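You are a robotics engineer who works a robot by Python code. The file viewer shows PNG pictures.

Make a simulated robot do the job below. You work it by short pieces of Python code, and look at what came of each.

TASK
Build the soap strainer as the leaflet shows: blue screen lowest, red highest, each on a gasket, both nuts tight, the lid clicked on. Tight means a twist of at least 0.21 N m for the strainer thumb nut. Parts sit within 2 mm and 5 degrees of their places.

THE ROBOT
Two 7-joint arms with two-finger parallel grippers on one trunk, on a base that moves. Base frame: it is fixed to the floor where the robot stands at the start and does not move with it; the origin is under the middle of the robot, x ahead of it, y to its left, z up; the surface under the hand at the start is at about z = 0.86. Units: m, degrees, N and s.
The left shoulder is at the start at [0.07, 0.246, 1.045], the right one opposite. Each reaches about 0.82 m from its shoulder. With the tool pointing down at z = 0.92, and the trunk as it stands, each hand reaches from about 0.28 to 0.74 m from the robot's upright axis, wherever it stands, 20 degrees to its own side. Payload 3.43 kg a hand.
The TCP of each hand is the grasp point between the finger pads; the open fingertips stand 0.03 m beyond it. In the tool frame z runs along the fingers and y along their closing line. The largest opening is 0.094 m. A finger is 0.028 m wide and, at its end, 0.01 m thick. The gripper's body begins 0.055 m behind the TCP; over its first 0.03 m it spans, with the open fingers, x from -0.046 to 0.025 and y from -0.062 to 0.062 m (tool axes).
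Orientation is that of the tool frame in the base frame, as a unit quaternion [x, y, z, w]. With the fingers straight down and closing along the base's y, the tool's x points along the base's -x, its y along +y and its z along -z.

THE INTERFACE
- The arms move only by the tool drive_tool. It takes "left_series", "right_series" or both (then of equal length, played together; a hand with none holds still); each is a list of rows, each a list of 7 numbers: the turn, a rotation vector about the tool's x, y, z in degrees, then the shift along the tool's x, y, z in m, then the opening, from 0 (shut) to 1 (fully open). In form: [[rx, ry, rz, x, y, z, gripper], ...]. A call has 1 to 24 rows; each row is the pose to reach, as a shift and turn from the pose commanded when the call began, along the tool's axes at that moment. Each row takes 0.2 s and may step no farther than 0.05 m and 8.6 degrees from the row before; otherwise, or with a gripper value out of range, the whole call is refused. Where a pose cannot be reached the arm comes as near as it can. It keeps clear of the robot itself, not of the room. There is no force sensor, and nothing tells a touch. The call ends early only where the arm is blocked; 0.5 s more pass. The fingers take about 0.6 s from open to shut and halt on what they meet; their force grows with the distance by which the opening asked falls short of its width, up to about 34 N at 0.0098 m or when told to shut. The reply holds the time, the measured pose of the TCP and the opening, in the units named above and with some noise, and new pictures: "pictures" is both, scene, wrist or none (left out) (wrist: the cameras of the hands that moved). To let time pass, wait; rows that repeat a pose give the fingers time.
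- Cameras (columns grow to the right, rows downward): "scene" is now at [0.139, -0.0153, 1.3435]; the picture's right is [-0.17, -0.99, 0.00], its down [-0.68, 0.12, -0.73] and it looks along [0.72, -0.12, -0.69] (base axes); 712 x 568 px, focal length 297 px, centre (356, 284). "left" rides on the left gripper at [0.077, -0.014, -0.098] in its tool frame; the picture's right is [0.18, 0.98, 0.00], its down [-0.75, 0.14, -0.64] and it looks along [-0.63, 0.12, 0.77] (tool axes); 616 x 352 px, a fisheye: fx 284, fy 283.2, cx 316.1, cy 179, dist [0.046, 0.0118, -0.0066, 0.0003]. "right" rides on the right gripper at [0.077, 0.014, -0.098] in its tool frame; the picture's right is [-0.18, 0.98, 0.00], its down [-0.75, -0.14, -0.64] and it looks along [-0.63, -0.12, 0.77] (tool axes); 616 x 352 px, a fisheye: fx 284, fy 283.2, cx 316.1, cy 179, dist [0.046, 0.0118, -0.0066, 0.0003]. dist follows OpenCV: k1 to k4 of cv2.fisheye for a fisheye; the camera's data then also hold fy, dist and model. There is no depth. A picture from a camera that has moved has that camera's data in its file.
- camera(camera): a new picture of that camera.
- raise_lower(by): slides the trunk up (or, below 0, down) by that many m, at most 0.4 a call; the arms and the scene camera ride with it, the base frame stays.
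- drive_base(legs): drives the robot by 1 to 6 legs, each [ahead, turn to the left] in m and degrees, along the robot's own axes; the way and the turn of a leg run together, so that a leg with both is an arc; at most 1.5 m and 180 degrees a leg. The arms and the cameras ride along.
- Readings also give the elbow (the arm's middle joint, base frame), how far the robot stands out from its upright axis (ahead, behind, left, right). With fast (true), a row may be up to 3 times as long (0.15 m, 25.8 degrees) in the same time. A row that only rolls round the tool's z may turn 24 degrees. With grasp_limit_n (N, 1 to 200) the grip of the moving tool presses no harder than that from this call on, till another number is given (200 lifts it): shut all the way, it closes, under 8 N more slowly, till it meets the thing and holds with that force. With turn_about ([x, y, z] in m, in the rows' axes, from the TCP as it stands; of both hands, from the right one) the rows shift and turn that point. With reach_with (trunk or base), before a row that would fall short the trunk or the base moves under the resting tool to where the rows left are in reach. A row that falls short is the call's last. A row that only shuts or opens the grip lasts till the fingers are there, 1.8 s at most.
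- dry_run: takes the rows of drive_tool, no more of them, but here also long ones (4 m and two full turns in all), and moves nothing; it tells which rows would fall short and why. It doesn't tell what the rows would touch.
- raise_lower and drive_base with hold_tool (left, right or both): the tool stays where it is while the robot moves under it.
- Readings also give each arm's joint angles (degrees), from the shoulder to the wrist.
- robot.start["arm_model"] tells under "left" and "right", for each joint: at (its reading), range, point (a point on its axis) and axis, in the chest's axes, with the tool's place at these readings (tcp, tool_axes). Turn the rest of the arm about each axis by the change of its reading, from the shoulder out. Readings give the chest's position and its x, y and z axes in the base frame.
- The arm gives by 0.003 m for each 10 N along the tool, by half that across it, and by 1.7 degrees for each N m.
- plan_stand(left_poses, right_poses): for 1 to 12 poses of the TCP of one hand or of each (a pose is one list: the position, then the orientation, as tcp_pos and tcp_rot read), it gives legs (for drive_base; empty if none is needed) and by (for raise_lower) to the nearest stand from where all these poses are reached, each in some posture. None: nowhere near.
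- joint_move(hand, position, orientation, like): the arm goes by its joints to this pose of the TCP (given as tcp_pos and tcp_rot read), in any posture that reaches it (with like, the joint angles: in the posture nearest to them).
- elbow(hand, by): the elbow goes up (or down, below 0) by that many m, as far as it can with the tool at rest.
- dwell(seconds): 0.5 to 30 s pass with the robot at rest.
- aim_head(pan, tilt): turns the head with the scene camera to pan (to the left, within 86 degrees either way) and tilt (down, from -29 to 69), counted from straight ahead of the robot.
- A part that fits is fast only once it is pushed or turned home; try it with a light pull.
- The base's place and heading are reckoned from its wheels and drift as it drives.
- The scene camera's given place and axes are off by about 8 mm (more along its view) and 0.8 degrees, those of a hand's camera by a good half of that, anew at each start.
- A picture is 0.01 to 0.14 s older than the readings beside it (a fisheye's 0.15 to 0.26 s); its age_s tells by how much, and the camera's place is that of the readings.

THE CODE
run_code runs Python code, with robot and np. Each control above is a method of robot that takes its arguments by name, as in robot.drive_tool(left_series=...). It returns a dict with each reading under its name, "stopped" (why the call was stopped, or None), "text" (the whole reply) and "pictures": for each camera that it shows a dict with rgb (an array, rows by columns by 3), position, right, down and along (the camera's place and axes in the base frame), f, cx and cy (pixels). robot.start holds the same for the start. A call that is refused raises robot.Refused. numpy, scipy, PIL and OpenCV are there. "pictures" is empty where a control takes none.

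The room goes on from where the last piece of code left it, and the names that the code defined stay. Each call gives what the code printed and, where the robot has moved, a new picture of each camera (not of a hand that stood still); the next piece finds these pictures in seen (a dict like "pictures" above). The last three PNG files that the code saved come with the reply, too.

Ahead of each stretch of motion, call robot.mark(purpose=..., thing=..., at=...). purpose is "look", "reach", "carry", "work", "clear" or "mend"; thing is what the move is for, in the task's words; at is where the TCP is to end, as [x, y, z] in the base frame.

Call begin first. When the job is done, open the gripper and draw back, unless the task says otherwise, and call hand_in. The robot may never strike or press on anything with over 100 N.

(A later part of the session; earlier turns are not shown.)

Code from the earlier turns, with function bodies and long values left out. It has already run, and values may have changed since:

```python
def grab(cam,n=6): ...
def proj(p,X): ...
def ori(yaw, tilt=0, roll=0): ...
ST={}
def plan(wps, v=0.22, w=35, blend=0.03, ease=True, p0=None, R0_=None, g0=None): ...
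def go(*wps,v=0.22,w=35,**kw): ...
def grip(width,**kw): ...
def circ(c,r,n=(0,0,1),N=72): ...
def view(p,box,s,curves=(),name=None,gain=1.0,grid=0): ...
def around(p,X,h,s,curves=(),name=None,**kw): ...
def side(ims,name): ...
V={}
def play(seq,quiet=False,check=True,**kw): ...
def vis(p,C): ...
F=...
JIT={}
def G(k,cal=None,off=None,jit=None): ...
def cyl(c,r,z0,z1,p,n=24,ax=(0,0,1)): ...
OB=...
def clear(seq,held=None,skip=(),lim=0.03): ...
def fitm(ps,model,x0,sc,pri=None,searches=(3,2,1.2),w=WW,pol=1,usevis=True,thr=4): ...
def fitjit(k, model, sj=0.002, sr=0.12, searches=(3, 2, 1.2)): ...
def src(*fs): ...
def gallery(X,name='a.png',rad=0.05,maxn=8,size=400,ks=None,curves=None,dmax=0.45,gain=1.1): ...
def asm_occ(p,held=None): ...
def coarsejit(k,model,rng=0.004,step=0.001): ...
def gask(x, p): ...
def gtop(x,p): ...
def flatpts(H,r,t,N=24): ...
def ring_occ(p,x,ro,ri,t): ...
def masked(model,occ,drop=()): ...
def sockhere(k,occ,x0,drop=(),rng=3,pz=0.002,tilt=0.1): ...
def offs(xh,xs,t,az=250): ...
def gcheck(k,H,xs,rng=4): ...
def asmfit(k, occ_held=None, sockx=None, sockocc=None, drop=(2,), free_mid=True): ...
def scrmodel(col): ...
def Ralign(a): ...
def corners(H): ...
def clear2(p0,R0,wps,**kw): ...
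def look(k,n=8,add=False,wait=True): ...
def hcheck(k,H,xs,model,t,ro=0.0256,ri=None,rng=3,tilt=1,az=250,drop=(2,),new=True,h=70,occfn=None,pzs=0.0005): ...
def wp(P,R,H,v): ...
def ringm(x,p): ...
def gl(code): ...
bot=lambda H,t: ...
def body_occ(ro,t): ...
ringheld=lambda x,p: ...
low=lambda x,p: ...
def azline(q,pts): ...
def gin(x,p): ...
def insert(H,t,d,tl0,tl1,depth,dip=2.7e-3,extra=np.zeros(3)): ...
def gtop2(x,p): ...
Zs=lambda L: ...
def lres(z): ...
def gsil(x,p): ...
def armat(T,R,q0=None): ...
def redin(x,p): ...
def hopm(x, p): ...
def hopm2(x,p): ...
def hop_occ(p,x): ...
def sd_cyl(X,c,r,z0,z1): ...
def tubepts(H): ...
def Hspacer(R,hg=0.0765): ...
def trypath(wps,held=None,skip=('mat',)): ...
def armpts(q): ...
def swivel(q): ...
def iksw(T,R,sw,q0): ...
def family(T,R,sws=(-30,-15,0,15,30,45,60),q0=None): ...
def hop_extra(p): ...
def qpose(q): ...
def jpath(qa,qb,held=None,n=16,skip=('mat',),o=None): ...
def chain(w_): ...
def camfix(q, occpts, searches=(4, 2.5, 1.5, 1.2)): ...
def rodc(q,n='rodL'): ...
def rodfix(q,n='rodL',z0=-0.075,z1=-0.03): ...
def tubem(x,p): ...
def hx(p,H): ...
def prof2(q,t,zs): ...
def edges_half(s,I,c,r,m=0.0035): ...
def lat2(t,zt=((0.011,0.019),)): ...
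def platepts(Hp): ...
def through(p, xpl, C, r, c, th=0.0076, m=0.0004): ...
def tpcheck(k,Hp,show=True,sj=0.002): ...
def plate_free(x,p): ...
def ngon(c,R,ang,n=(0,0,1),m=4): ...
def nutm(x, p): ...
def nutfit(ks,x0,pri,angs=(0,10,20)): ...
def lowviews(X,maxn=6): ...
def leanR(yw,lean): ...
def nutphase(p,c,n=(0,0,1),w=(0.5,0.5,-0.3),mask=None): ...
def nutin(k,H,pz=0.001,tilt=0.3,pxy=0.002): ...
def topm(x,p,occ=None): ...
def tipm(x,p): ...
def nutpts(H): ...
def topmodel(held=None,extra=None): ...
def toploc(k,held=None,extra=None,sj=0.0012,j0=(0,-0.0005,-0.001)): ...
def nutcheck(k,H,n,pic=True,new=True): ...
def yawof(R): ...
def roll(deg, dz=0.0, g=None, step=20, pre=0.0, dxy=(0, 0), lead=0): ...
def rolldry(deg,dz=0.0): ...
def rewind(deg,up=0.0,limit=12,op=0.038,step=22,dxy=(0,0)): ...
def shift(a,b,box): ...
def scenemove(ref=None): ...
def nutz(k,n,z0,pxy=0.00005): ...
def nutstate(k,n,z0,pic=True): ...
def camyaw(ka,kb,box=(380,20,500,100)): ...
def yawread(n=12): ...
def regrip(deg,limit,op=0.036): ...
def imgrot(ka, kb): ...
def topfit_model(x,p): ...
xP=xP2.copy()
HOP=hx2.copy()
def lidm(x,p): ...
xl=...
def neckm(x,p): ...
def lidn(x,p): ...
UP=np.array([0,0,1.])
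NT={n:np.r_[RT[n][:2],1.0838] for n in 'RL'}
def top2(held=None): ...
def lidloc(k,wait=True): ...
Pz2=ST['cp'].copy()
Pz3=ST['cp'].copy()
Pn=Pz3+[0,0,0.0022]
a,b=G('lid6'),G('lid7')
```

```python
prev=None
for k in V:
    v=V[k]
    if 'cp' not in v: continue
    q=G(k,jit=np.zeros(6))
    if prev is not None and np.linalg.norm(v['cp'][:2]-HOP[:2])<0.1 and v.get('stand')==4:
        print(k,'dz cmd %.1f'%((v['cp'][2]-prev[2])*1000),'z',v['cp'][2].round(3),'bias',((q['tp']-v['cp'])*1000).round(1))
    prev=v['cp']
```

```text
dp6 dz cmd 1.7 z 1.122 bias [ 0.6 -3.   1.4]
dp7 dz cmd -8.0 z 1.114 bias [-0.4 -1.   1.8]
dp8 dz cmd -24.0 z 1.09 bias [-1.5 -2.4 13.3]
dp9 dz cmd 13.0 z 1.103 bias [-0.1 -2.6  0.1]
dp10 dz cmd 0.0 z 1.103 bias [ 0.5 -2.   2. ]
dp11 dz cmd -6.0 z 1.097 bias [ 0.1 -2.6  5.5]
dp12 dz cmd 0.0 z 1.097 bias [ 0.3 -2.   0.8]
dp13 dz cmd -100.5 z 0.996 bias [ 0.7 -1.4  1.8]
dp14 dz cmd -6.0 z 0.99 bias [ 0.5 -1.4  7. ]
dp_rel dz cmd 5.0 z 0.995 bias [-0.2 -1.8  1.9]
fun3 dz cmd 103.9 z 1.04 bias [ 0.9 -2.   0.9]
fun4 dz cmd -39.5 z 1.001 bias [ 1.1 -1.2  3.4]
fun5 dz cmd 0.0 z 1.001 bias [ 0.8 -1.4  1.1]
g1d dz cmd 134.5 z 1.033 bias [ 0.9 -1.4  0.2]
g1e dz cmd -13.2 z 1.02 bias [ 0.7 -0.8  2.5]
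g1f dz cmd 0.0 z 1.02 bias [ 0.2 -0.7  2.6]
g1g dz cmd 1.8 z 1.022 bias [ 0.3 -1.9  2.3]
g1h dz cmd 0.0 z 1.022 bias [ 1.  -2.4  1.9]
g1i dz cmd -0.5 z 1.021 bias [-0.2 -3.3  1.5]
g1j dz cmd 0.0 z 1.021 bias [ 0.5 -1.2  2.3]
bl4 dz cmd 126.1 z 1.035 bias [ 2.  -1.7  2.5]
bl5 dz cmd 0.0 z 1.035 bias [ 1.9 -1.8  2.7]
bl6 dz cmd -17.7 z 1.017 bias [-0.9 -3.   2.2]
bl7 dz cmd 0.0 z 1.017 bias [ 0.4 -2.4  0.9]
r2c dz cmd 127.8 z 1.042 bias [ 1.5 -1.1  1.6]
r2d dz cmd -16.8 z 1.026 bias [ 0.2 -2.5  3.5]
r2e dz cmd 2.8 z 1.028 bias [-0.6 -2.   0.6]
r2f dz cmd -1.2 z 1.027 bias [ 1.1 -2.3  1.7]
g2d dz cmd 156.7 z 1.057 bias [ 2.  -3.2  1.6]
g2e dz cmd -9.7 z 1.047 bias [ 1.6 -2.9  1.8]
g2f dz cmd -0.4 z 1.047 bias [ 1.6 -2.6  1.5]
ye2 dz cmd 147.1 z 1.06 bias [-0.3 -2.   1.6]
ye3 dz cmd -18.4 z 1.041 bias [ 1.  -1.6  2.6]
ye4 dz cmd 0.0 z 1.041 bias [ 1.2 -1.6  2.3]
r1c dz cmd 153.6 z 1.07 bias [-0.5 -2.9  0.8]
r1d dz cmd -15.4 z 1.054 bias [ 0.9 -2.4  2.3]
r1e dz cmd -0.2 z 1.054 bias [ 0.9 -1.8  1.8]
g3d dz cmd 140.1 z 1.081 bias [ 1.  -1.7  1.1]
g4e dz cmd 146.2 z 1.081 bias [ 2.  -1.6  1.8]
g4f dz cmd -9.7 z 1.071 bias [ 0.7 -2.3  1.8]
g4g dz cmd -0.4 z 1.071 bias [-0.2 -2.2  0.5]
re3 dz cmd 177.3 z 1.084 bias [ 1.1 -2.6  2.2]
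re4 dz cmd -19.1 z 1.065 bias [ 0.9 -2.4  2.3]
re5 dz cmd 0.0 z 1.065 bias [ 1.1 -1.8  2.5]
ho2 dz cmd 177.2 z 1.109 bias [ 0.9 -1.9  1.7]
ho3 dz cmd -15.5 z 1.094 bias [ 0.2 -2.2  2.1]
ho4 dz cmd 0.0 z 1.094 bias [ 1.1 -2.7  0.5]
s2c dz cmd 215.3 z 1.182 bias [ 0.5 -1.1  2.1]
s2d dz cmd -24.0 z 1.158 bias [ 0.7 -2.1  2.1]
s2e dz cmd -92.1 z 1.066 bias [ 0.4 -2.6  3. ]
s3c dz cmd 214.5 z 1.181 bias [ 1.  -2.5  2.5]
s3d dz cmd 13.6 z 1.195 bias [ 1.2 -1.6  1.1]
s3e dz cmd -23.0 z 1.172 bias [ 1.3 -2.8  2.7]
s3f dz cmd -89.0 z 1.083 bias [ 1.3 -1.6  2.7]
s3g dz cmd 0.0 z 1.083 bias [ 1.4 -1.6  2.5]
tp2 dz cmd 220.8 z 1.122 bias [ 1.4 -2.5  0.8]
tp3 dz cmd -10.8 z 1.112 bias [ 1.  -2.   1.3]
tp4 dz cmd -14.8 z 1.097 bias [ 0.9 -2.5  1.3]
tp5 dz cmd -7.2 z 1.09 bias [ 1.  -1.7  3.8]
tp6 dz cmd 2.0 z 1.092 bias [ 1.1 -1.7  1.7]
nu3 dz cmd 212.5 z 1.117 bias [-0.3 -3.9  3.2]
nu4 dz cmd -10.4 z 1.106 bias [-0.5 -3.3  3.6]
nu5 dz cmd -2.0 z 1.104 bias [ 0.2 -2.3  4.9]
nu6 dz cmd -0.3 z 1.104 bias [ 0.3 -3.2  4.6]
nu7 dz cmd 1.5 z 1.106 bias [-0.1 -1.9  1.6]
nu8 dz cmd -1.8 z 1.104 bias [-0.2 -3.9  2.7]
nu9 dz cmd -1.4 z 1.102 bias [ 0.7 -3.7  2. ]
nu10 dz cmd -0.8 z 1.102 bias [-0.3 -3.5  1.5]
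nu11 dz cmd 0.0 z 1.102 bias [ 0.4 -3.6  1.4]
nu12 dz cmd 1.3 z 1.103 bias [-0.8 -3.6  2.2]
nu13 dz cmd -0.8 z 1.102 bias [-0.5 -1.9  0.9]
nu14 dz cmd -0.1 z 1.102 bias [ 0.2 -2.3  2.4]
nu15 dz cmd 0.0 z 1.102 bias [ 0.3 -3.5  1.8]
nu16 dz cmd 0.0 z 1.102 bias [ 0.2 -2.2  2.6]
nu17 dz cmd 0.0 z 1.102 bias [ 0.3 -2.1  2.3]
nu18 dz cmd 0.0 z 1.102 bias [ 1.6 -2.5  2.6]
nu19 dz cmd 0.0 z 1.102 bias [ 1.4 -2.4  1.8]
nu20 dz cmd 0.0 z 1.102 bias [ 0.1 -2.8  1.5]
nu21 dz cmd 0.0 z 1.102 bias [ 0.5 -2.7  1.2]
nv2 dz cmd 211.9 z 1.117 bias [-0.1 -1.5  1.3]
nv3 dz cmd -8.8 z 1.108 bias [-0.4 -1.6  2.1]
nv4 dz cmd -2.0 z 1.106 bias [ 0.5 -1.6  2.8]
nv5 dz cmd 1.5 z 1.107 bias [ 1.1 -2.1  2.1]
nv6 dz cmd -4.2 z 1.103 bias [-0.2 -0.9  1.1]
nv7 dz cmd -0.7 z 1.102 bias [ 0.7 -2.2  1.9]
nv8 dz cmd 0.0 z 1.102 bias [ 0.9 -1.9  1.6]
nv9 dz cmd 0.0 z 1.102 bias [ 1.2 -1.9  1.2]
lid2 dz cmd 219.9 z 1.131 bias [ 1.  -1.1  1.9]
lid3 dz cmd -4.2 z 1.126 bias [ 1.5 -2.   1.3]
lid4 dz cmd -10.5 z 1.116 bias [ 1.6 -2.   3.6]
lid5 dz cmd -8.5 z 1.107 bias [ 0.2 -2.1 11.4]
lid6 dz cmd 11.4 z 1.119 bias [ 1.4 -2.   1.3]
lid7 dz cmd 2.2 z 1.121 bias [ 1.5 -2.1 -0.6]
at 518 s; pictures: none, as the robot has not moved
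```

```python
def fake(P,R,o):
    p=dict(G('lid7')); M=R@p['tR'].T; p['position']=M@(p['position']-p['tp'])+P
    for a in('right','down','along'): p[a]=M@p[a]
    p['tp']=np.array(P,float); p['tR']=R; p['o']=o; return p
ax=HOP[:3]+[-0.001,0,0]
pts=np.r_[[np.r_[ax[:2],z] for z in np.linspace(0.96,1.10,15)],[NT['R'],NT['L']]]
OB['lid']=lambda X:np.maximum(np.linalg.norm(X[:,:2]-ax[:2],axis=1)-0.008,X[:,2]-1.102)
for P,yaw,tl in [((0.77,0.08,1.14),20,15),((0.76,0.06,1.12),40,25),((0.78,0.08,1.12),55,30),((0.79,0.09,1.13),55,30),((0.77,0.12,1.15),0,20),((0.80,0.07,1.11),0,0),((0.80,0.07,1.11),-25,0),((0.78,0.07,1.11),55,35)]:
    R=ori(yaw,tl); p=fake(np.array(P),R,0.094); uv=proj(p,pts); v=vis(p,pts)&(uv[:,0]>10)&(uv[:,0]<600)&(uv[:,1]>5)
    print(P,yaw,tl,''.join('#' if a else '.' for a in v),uv[[0,14]].round(0).tolist(),p['position'].round(3))
    wps=[(ST['cp']+[0,0,0.016],None,0.04,0.05),((0.825,0.215,1.14),None,0.06),(P,R,0.094)]
    seq=plan(wps); print([c for c in clear(seq,skip=('mat',)) if False],chain([(a,b) for a,b,c in [seq[i] for i in np.linspace(0,len(seq)-1,8).round().astype(int)]]))
```

```text
(0.77, 0.08, 1.14) 20 15 ...............#. [[413.0, 108.0], [449.0, 206.0]] [0.671 0.059 1.218]
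rows 8 clearances mm [(-7, 'lid', 'fingers', 0), (9, 'neck', 'fingers', 0), (20, 'lamp', 'wrist', 3), (25, 'top', 'fingers', 0), (26, 'nutR', 'fingers', 3)]
[] every row is in reach
(0.76, 0.06, 1.12) 40 25 #############..#. [[375.0, 117.0], [397.0, 220.0]] [ 0.665 -0.002  1.179]
rows 12 clearances mm [(-7, 'lid', 'fingers', 0), (9, 'neck', 'fingers', 0), (22, 'lamp', 'wrist', 3), (24, 'top', 'fingers', 0), (26, 'nutR', 'fingers', 3), (29, 'leaflet', 'fingers', 11)]
[] every row is in reach
(0.78, 0.08, 1.12) 55 30 ################# [[336.0, 97.0], [352.0, 207.0]] [ 0.702 -0.008  1.169]
rows 14 clearances mm [(-7, 'lid', 'fingers', 0), (9, 'neck', 'fingers', 0), (21, 'lamp', 'wrist', 3), (24, 'top', 'fingers', 0), (26, 'nutR', 'fingers', 3)]
[] every row is in reach
(0.79, 0.09, 1.13) 55 30 ################# [[336.0, 84.0], [353.0, 194.0]] [0.712 0.002 1.179]
rows 14 clearances mm [(-7, 'lid', 'fingers', 0), (9, 'neck', 'fingers', 0), (21, 'lamp', 'wrist', 3), (24, 'top', 'fingers', 0), (26, 'nutR', 'fingers', 3)]
[] every row is in reach
(0.77, 0.12, 1.15) 0 20 #######........## [[415.0, 58.0], [458.0, 159.0]] [0.663 0.134 1.219]
rows 8 clearances mm [(-7, 'lid', 'fingers', 0), (9, 'neck', 'fingers', 0), (19, 'lamp', 'wrist', 4), (24, 'top', 'fingers', 0), (27, 'nutR', 'fingers', 3)]
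[] every row is in reach
(0.8, 0.07, 1.11) 0 0 ###############.. [[476.0, 109.0], [554.0, 202.0]] [0.723 0.084 1.211]
rows 8 clearances mm [(-7, 'lid', 'fingers', 0), (9, 'neck', 'fingers', 0), (23, 'lamp', 'wrist', 2), (23, 'nutR', 'fingers', 3), (25, 'top', 'fingers', 0)]
[] every row is in reach
(0.8, 0.07, 1.11) -25 0 ##############.#. [[495.0, 40.0], [607.0, 109.0]] [0.736 0.115 1.211]
rows 8 clearances mm [(-7, 'lid', 'fingers', 0), (9, 'neck', 'fingers', 0), (18, 'nutR', 'fingers', 5), (18, 'top', 'fingers', 6), (23, 'lamp', 'wrist', 2)]
[] every row is in reach
(0.78, 0.07, 1.11) 55 35 ################# [[340.0, 91.0], [357.0, 203.0]] [ 0.699 -0.021  1.149]
rows 14 clearances mm [(-7, 'lid', 'fingers', 0), (9, 'neck', 'fingers', 0), (22, 'lamp', 'wrist', 3), (25, 'nutR', 'fingers', 5), (25, 'top', 'fingers', 0)]
[] every row is in reach
at 518 s; pictures: scene
```

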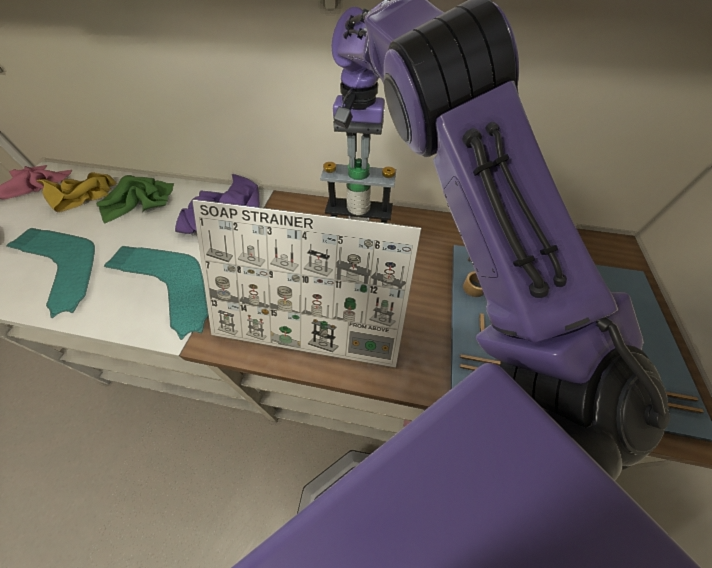

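```python
best=None
for P,yaw,tl in [((0.80,0.07,1.135),0,5),((0.80,0.07,1.135),0,10),((0.80,0.07,1.13),5,12),((0.81,0.07,1.135),0,8),((0.80,0.07,1.135),0,0)]:
    R=ori(yaw,tl); p=fake(np.array(P),R,0.06); uv=proj(p,pts); v=vis(p,pts)&(uv[:,0]>10)&(uv[:,0]<600)&(uv[:,1]>5)
    print(P,yaw,tl,''.join('#' if a else '.' for a in v),uv[[0,14,15,16]].round(0).tolist())
    if v.all() and best is None: best=(P,R)
P,R=best if best else ((0.80,0.07,1.135),ori(0,10))
robot.mark(purpose='clear',thing='lid',at=list(map(float,P)))
play([(ST['cp']+[0,0,-0.002],ST['cR'],0.0)],quiet=True)
grip(0.036)
HELD=None
wps=[(ST['cp']+[0,0,0.018],None,0.04,0.05),((0.825,0.21,1.14),None,0.05),(P,R,0.06)]
seq=trypath(wps)
play(seq)
p=look('fin1')
around(p,np.r_[ax[:2],1.03],110,6,name='a.png')
```

```text
(0.8, 0.07, 1.135) 0 5 ###############.# [[465.0, 84.0], [534.0, 171.0], [449.0, 168.0], [582.0, 148.0]]
(0.8, 0.07, 1.135) 0 10 ################# [[465.0, 70.0], [532.0, 163.0], [448.0, 158.0], [580.0, 140.0]]
(0.8, 0.07, 1.13) 5 12 ###############.# [[459.0, 77.0], [521.0, 176.0], [440.0, 167.0], [568.0, 156.0]]
(0.81, 0.07, 1.135) 0 8 ################# [[466.0, 68.0], [537.0, 157.0], [450.0, 153.0], [585.0, 135.0]]
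(0.8, 0.07, 1.135) 0 0 ###############.# [[466.0, 99.0], [537.0, 179.0], [451.0, 178.0], [584.0, 157.0]]
t 519.6 stopped None tcp [0.8699 0.2286 1.1206] err mm [ 1.5 -3.1  1.5] deg [ 0.23 -0.11 -0.23] open 0.0364 q [130.5, 1.5, -26.1, 59.5, 45.5, -88.6, 44.8] elbow [0.5607, 0.1125, 1.3758] chest z 1.2051
rows 8 clearances mm [(5, 'lid', 'fingers', 3), (7, 'neck', 'fingers', 0), (21, 'lamp', 'wrist', 3), (23, 'nutL', 'fingers', 0), (23, 'top', 'fingers', 0), (25, 'nutR', 'fingers', 3)]
every row is in reach
t 521.8 stopped None tcp [0.7989 0.0683 1.1364] err mm [-1.1 -1.7  1.4] deg [0.23 0.36 0.02] open 0.0603 q [157.4, -6.1, -37.7, 106.1, 37.6, -59.6, 13.7] elbow [0.462, 0.0668, 1.4623] chest z 1.2046
fin1 tcp [0.7989 0.0678 1.1362] vs cmd mm [-1.1 -2.2  1.2] [ 0.16  0.24 -0.04]
at 522 s; pictures: scene, right, a.png
```

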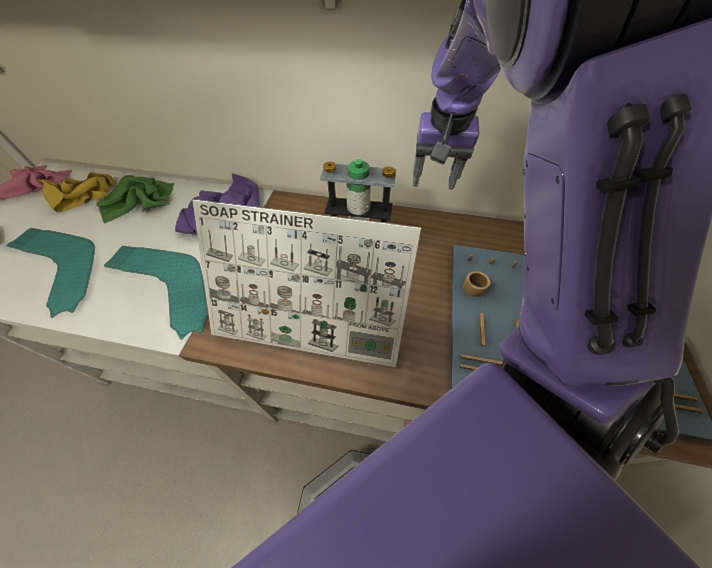

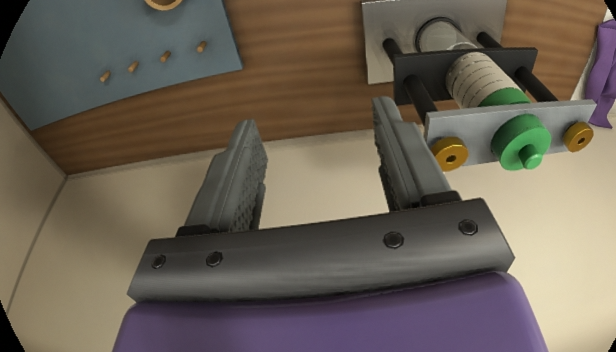

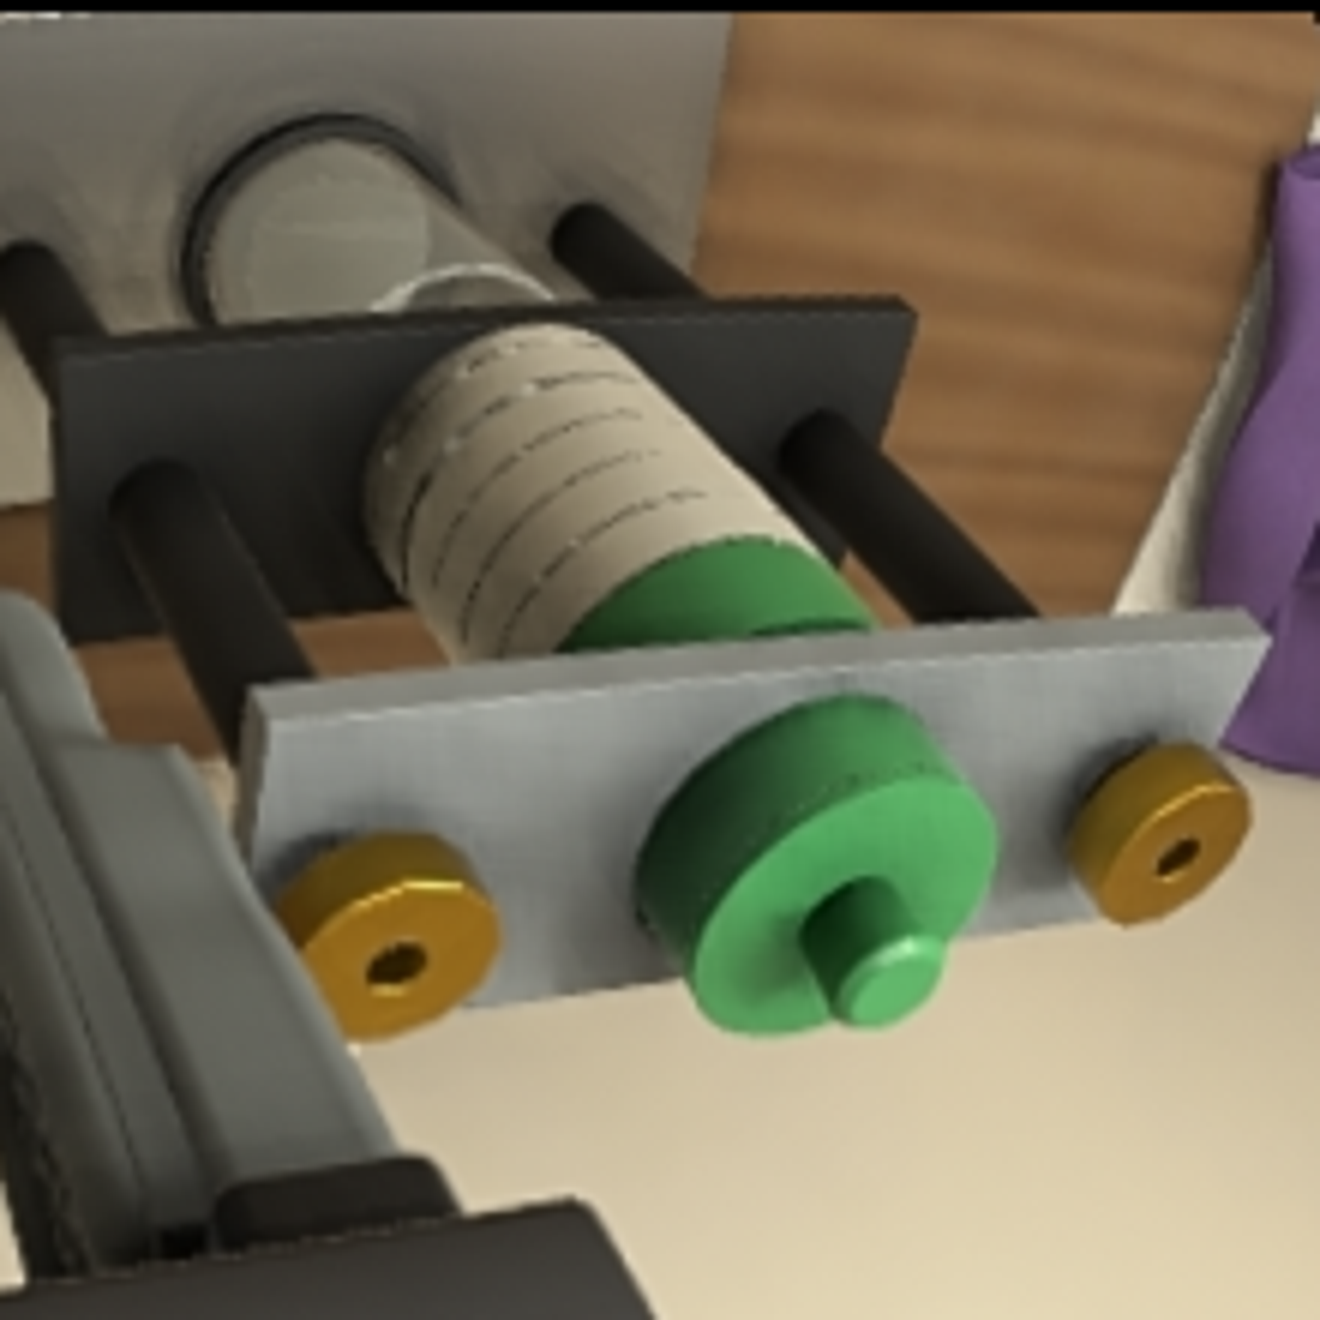

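```python
look('fin1',n=12,wait=False)
JIT['fin1']=np.zeros(6); m2=top2(None); coarsejit('fin1',m2,0.004,0.001); fitjit('fin1',m2,sj=0.003,searches=(2,1.5,1.0),sr=0.15); p=G('fin1')
x=fitm([p],lidm,np.r_[ax[:2],1.0878,0,0,xl[5:]],[1e-3]*3+[1,1]+[1e-3]*4,pri=[.003,.003,.003,3,3]+[1e-5]*4)
print('lid vs plate centre',((x[:3]-xP[:3])*1000).round(1),'tilt',x[3:5])
cv=[C[m] for C,m,o in m2(p)+lidm(x,p) if m.sum()>1]
for n in 'RL':
    B=circ(np.r_[NT[n][:2],1.0688],0.0148,UP,48); cv.append(B[np.sum((p['position']-B)*(B-B.mean(0)),1)>0])
cv.append(cyl(np.r_[0.8695,0.2288,0.975],0.0292,0,0.065,p,14,UP))
im=around(p,np.r_[ax[:2],1.03],110,6,cv); im.rotate(180).save('a.png')
S2=grab('scene',10); L3=grab('left',10)
side([view(S2,(305,145,410,230),8),view(L3,(0,0,110,110),6.2).rotate(-90)],'b.png')
view(S2,(185,190,430,375),7,name='c.png')
```

```text
fin1 tcp [0.7989 0.0678 1.1362] vs cmd mm [-1.1 -2.2  1.2] [ 0.16  0.24 -0.04]
coarse jit mm [ 1. -1. -1.]
jit [-0.0007 -0.0007 -0.0001 -0.1524 -0.0903 -0.0032] sd [0.0005 0.0002 0.0006 0.105  0.143  0.1028] [(21, 0.31), (44, 0.1), (14, 0.19), (25, 0.19)]
fit [ 0.869   0.2295  1.0864 -0.1125  0.4483  0.0245  0.003   0.008   0.0111] sd [0.001  0.0009 0.0008 0.4695 0.4533 0.     0.     0.     0.    ] n 70 med 0.2 inl 0.84
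lid vs plate centre [-0.7  0.7 17.7] tilt [-0.1125  0.4483]
at 522 s; pictures: a.png, b.png, c.png
```

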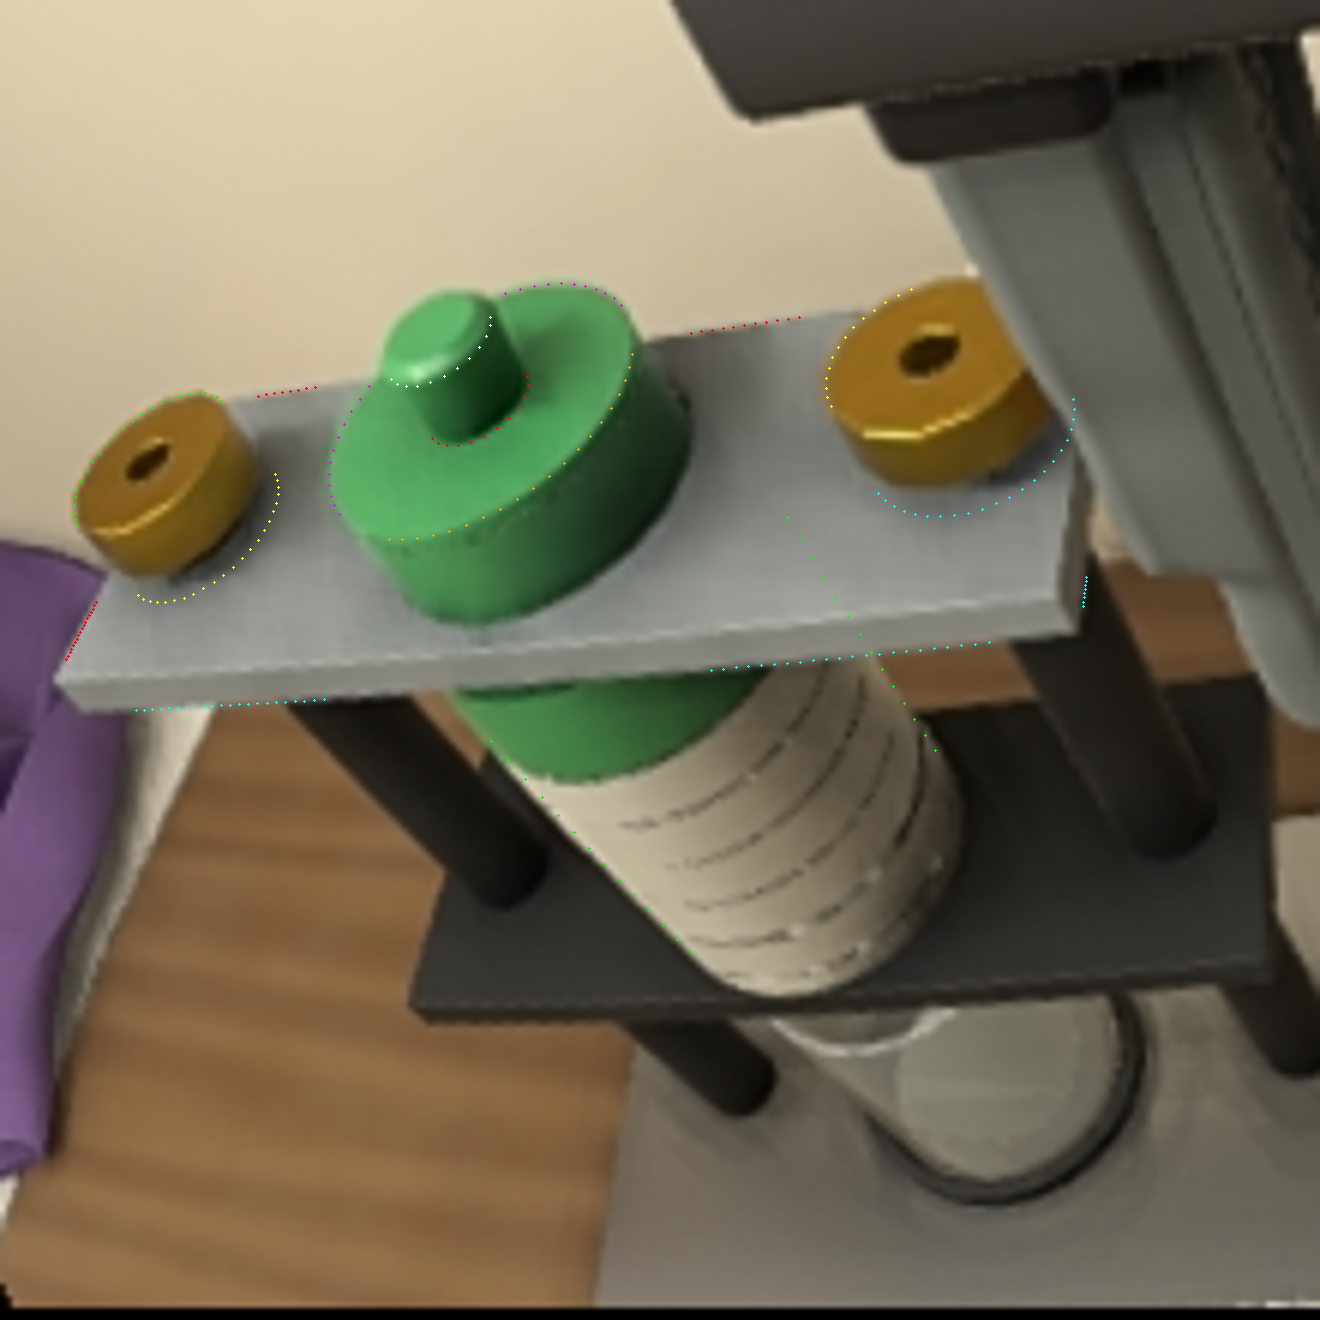

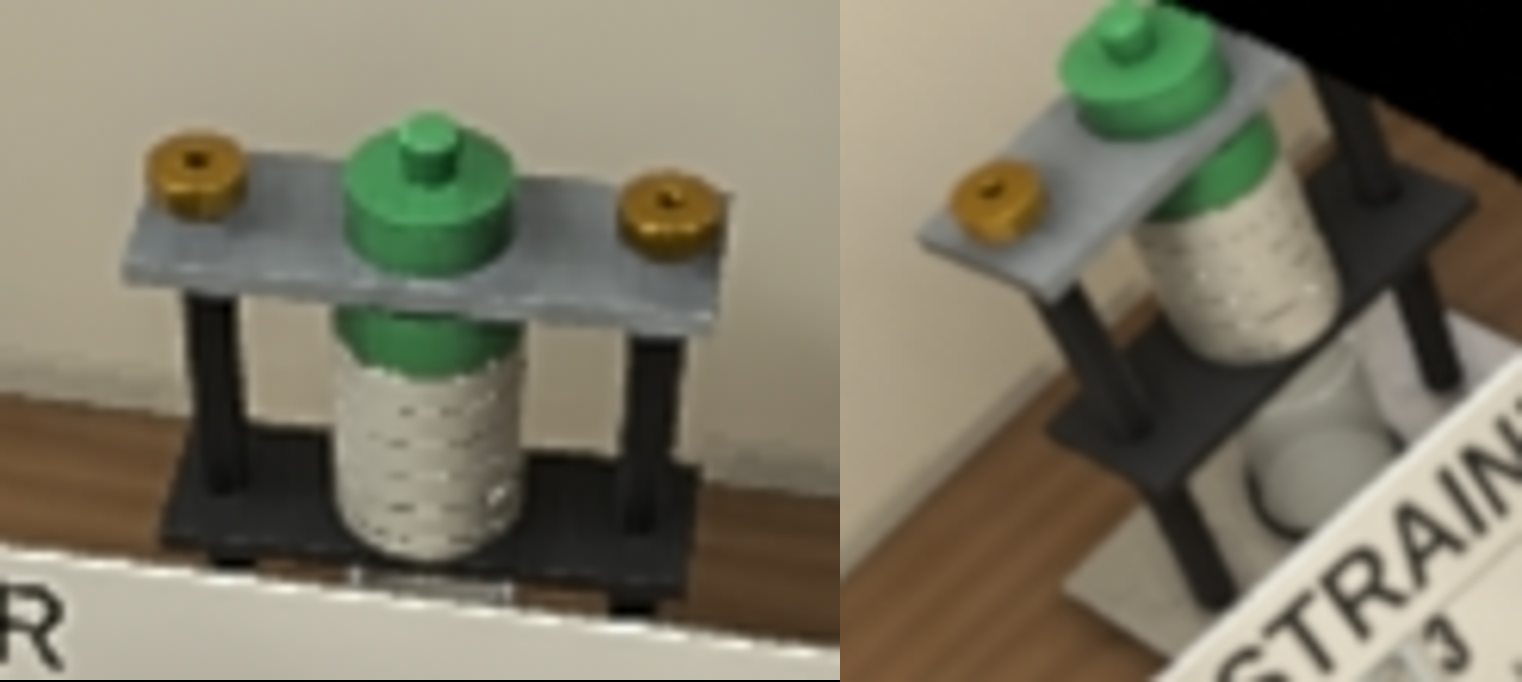

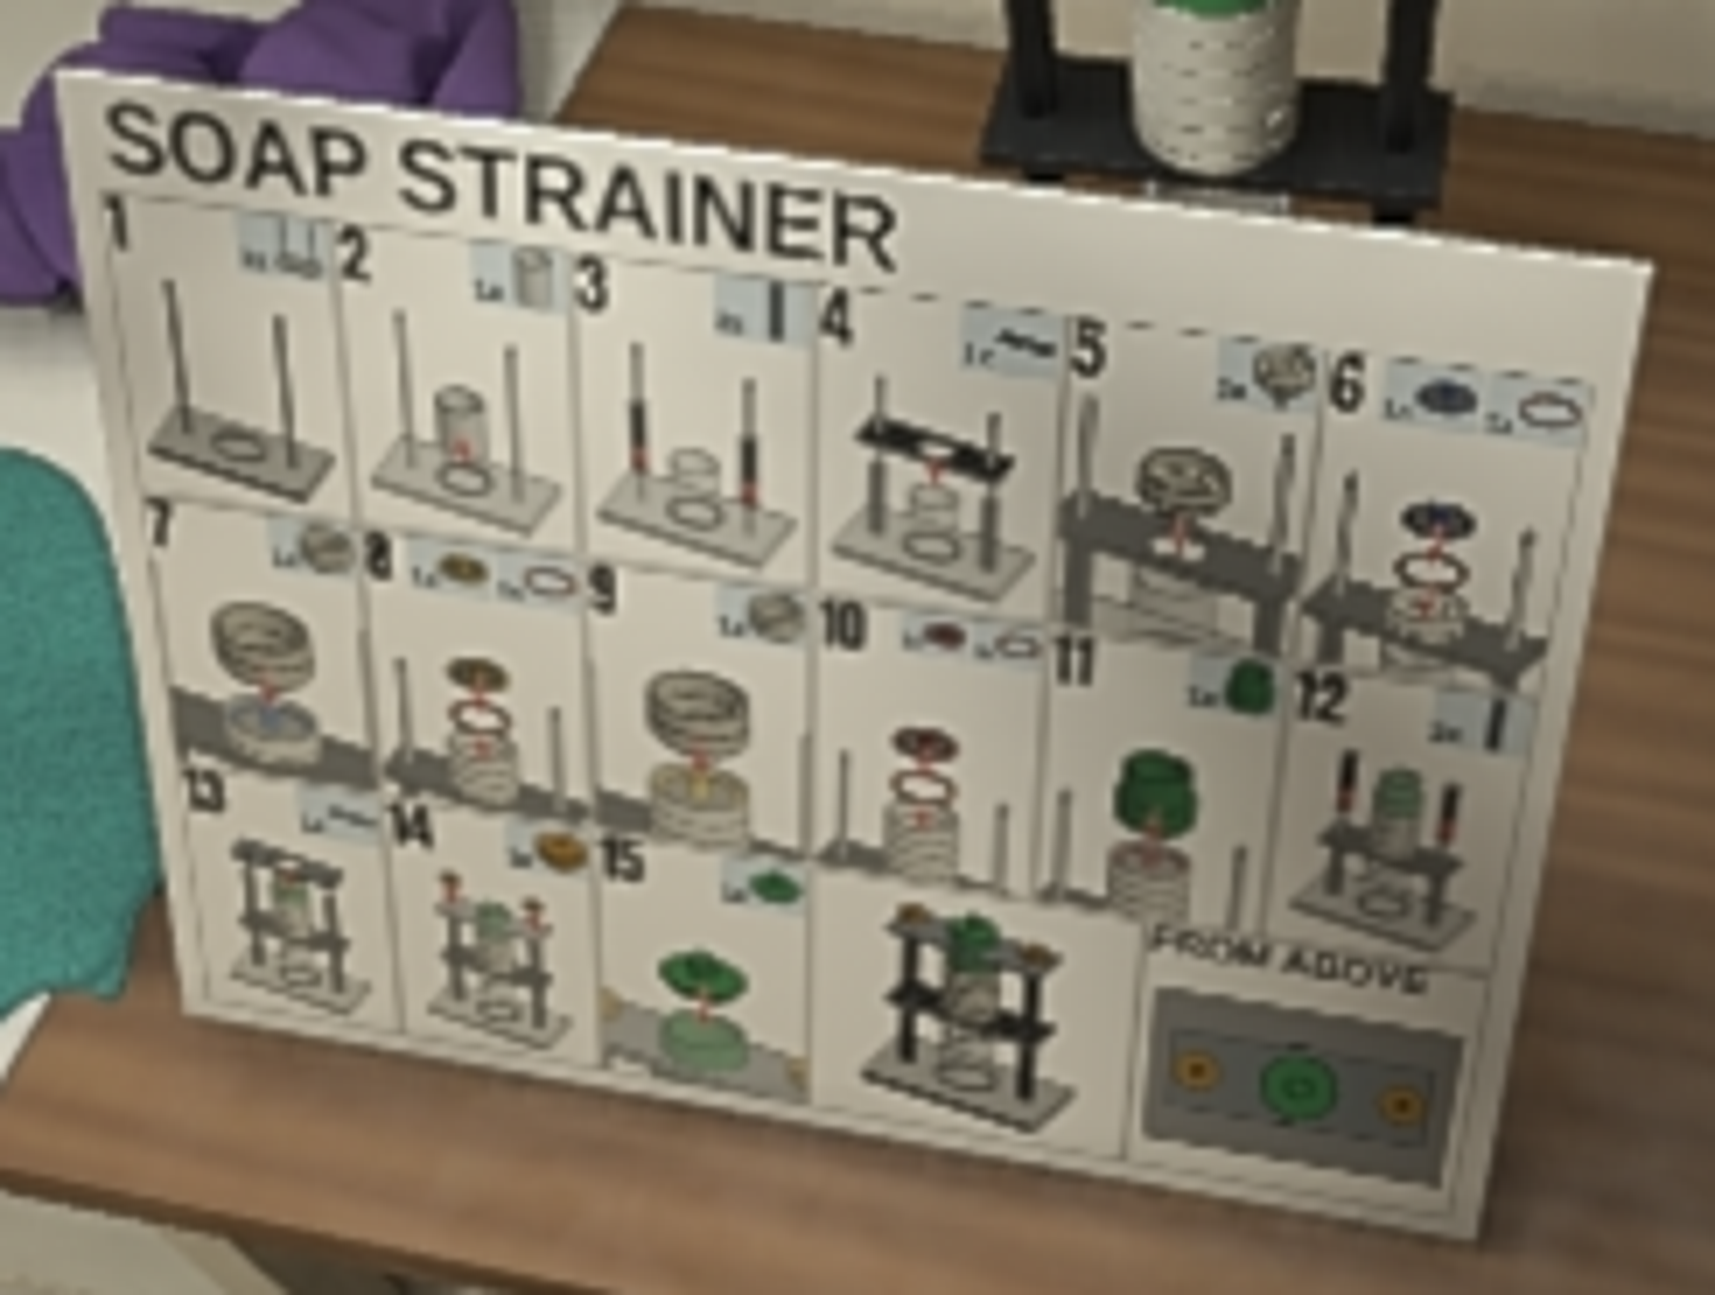

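```python
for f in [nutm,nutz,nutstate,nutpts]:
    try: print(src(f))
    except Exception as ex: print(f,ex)
print(F['nut1'],F['nut2'])
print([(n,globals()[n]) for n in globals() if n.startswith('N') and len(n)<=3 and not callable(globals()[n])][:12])
gallery(F['nut1']['x'][:3],'a.png',0.03,8,400)
gallery(F['nut2']['x'][:3],'b.png',0.03,8,400)
```

```text
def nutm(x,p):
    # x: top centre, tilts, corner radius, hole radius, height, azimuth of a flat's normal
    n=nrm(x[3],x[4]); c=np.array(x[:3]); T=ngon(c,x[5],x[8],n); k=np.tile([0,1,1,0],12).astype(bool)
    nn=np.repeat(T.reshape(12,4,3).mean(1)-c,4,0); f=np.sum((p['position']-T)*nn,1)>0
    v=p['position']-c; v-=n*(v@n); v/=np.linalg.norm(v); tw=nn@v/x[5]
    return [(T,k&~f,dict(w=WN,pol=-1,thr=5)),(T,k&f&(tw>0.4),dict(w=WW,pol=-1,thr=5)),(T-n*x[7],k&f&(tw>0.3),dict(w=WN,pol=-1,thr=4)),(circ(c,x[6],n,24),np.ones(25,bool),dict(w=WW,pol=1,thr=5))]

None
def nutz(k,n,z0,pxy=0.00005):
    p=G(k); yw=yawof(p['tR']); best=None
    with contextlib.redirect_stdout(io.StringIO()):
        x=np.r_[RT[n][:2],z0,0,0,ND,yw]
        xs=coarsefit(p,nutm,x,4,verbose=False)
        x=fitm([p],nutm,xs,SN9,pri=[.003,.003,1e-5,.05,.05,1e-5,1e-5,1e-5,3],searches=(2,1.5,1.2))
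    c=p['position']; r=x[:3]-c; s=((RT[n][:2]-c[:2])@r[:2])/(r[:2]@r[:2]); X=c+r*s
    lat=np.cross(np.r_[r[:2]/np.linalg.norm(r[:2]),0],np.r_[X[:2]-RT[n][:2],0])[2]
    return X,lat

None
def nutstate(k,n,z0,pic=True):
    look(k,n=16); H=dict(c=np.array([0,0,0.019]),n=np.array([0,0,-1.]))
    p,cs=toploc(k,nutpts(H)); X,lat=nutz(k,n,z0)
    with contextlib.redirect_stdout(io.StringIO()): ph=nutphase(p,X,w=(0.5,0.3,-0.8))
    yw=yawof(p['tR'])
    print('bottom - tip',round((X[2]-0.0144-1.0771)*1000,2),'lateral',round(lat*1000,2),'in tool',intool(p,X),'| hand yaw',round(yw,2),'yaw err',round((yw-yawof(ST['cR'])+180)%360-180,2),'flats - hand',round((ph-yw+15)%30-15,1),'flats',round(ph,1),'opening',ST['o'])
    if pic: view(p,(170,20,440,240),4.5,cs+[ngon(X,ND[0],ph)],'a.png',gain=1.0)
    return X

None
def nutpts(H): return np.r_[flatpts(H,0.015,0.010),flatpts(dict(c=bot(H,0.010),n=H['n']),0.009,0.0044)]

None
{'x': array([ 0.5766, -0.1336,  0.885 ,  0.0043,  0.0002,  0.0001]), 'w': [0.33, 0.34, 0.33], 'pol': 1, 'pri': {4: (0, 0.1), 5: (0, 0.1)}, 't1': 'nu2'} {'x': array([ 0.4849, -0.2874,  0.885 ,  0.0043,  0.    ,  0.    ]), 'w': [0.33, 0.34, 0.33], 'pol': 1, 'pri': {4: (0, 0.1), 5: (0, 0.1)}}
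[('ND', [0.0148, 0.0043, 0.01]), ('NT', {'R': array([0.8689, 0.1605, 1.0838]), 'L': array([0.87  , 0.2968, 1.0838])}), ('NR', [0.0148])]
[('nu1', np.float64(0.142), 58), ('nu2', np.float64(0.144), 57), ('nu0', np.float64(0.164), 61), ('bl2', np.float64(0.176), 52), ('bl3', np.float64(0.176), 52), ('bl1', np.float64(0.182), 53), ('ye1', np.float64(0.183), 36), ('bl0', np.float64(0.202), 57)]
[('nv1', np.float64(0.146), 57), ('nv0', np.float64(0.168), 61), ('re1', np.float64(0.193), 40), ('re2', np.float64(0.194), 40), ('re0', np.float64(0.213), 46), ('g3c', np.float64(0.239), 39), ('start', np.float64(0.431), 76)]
at 522 s; pictures: a.png, b.png
```

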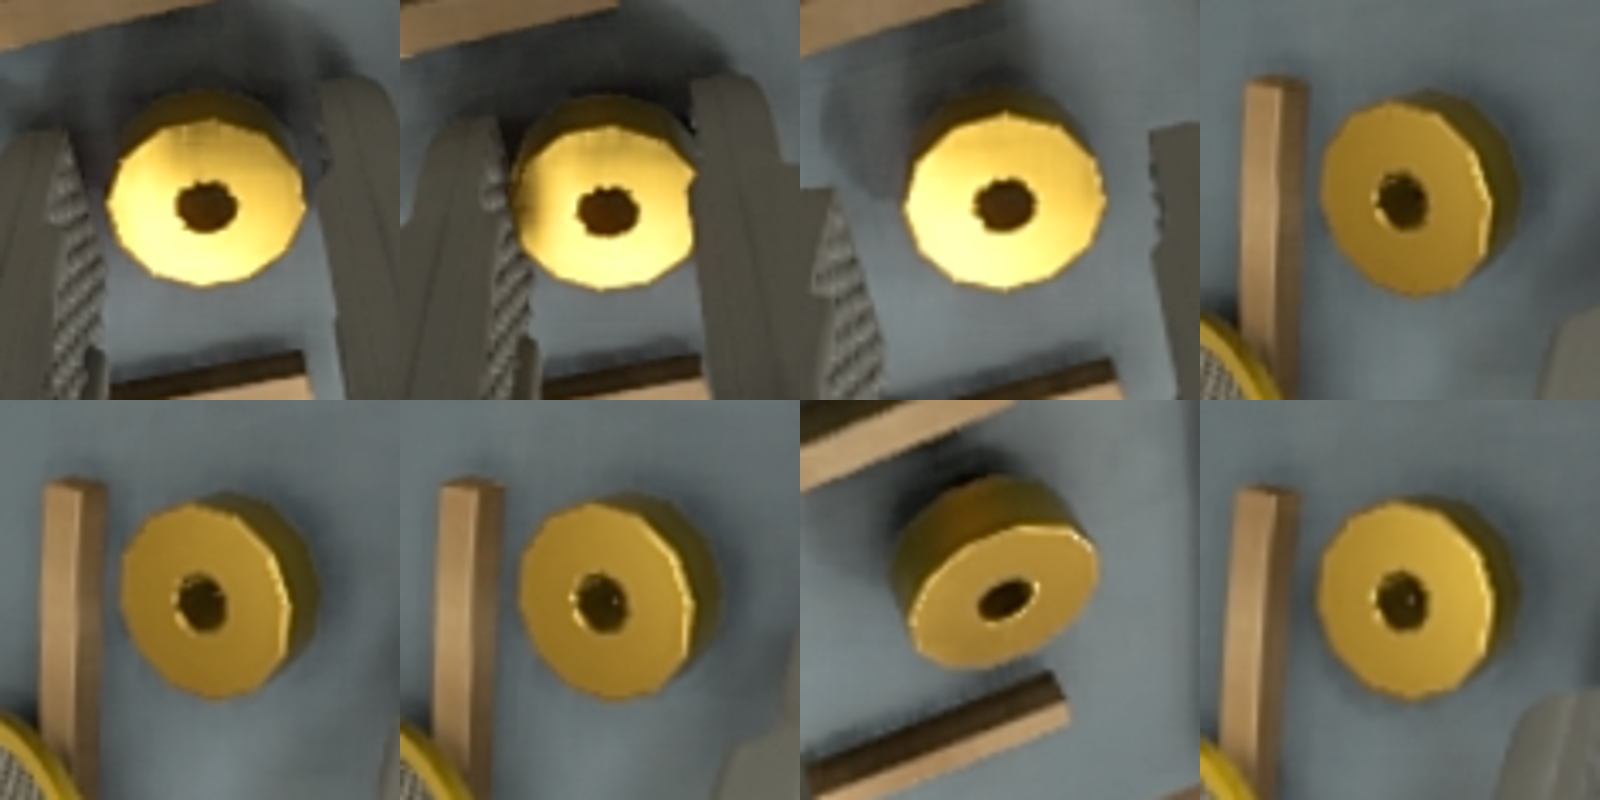

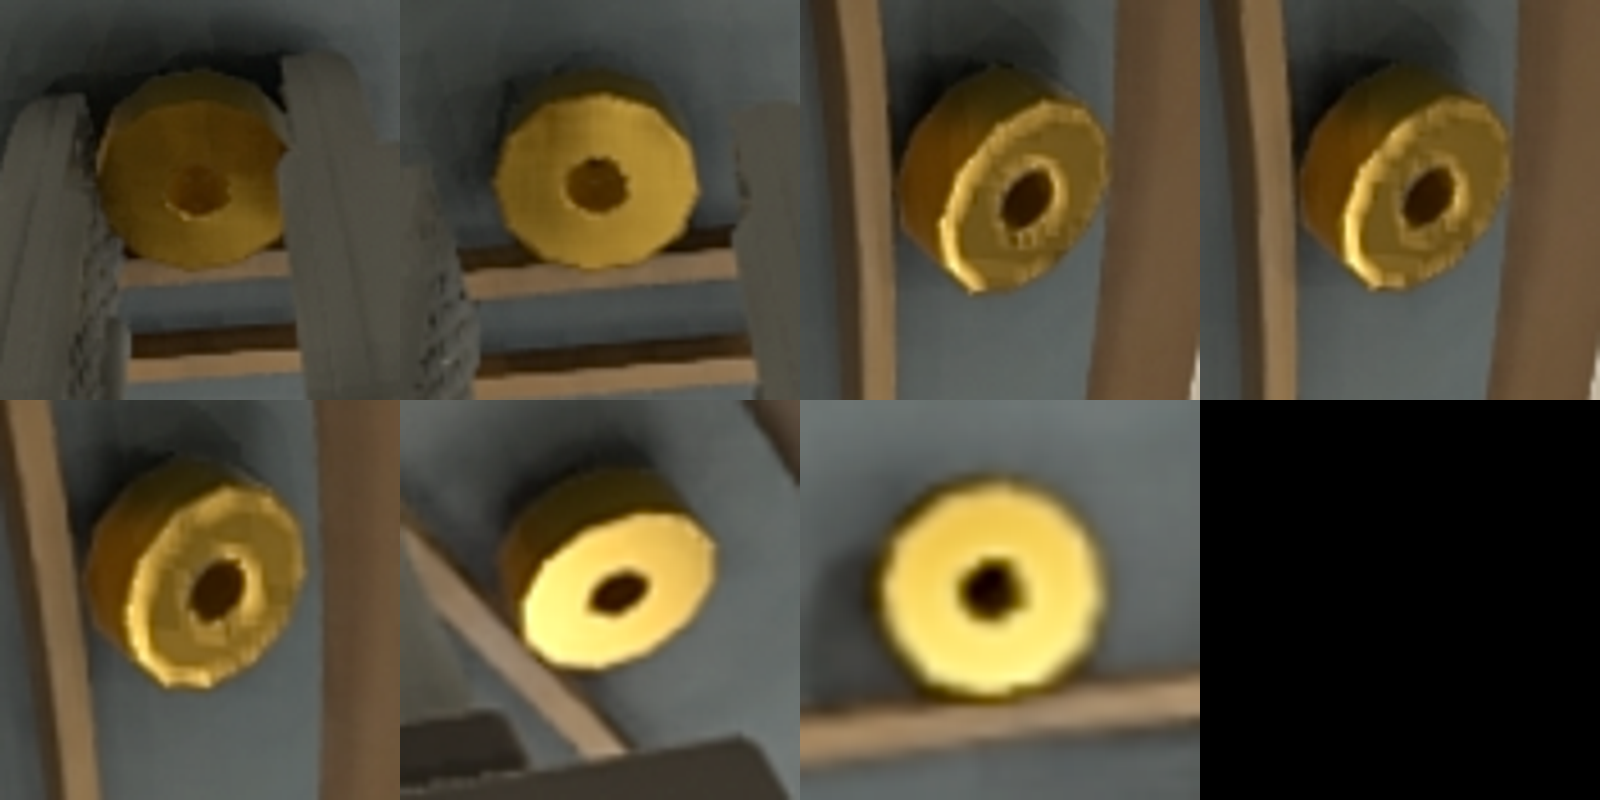

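Request:
hand_in()

```text
Handed in.
```

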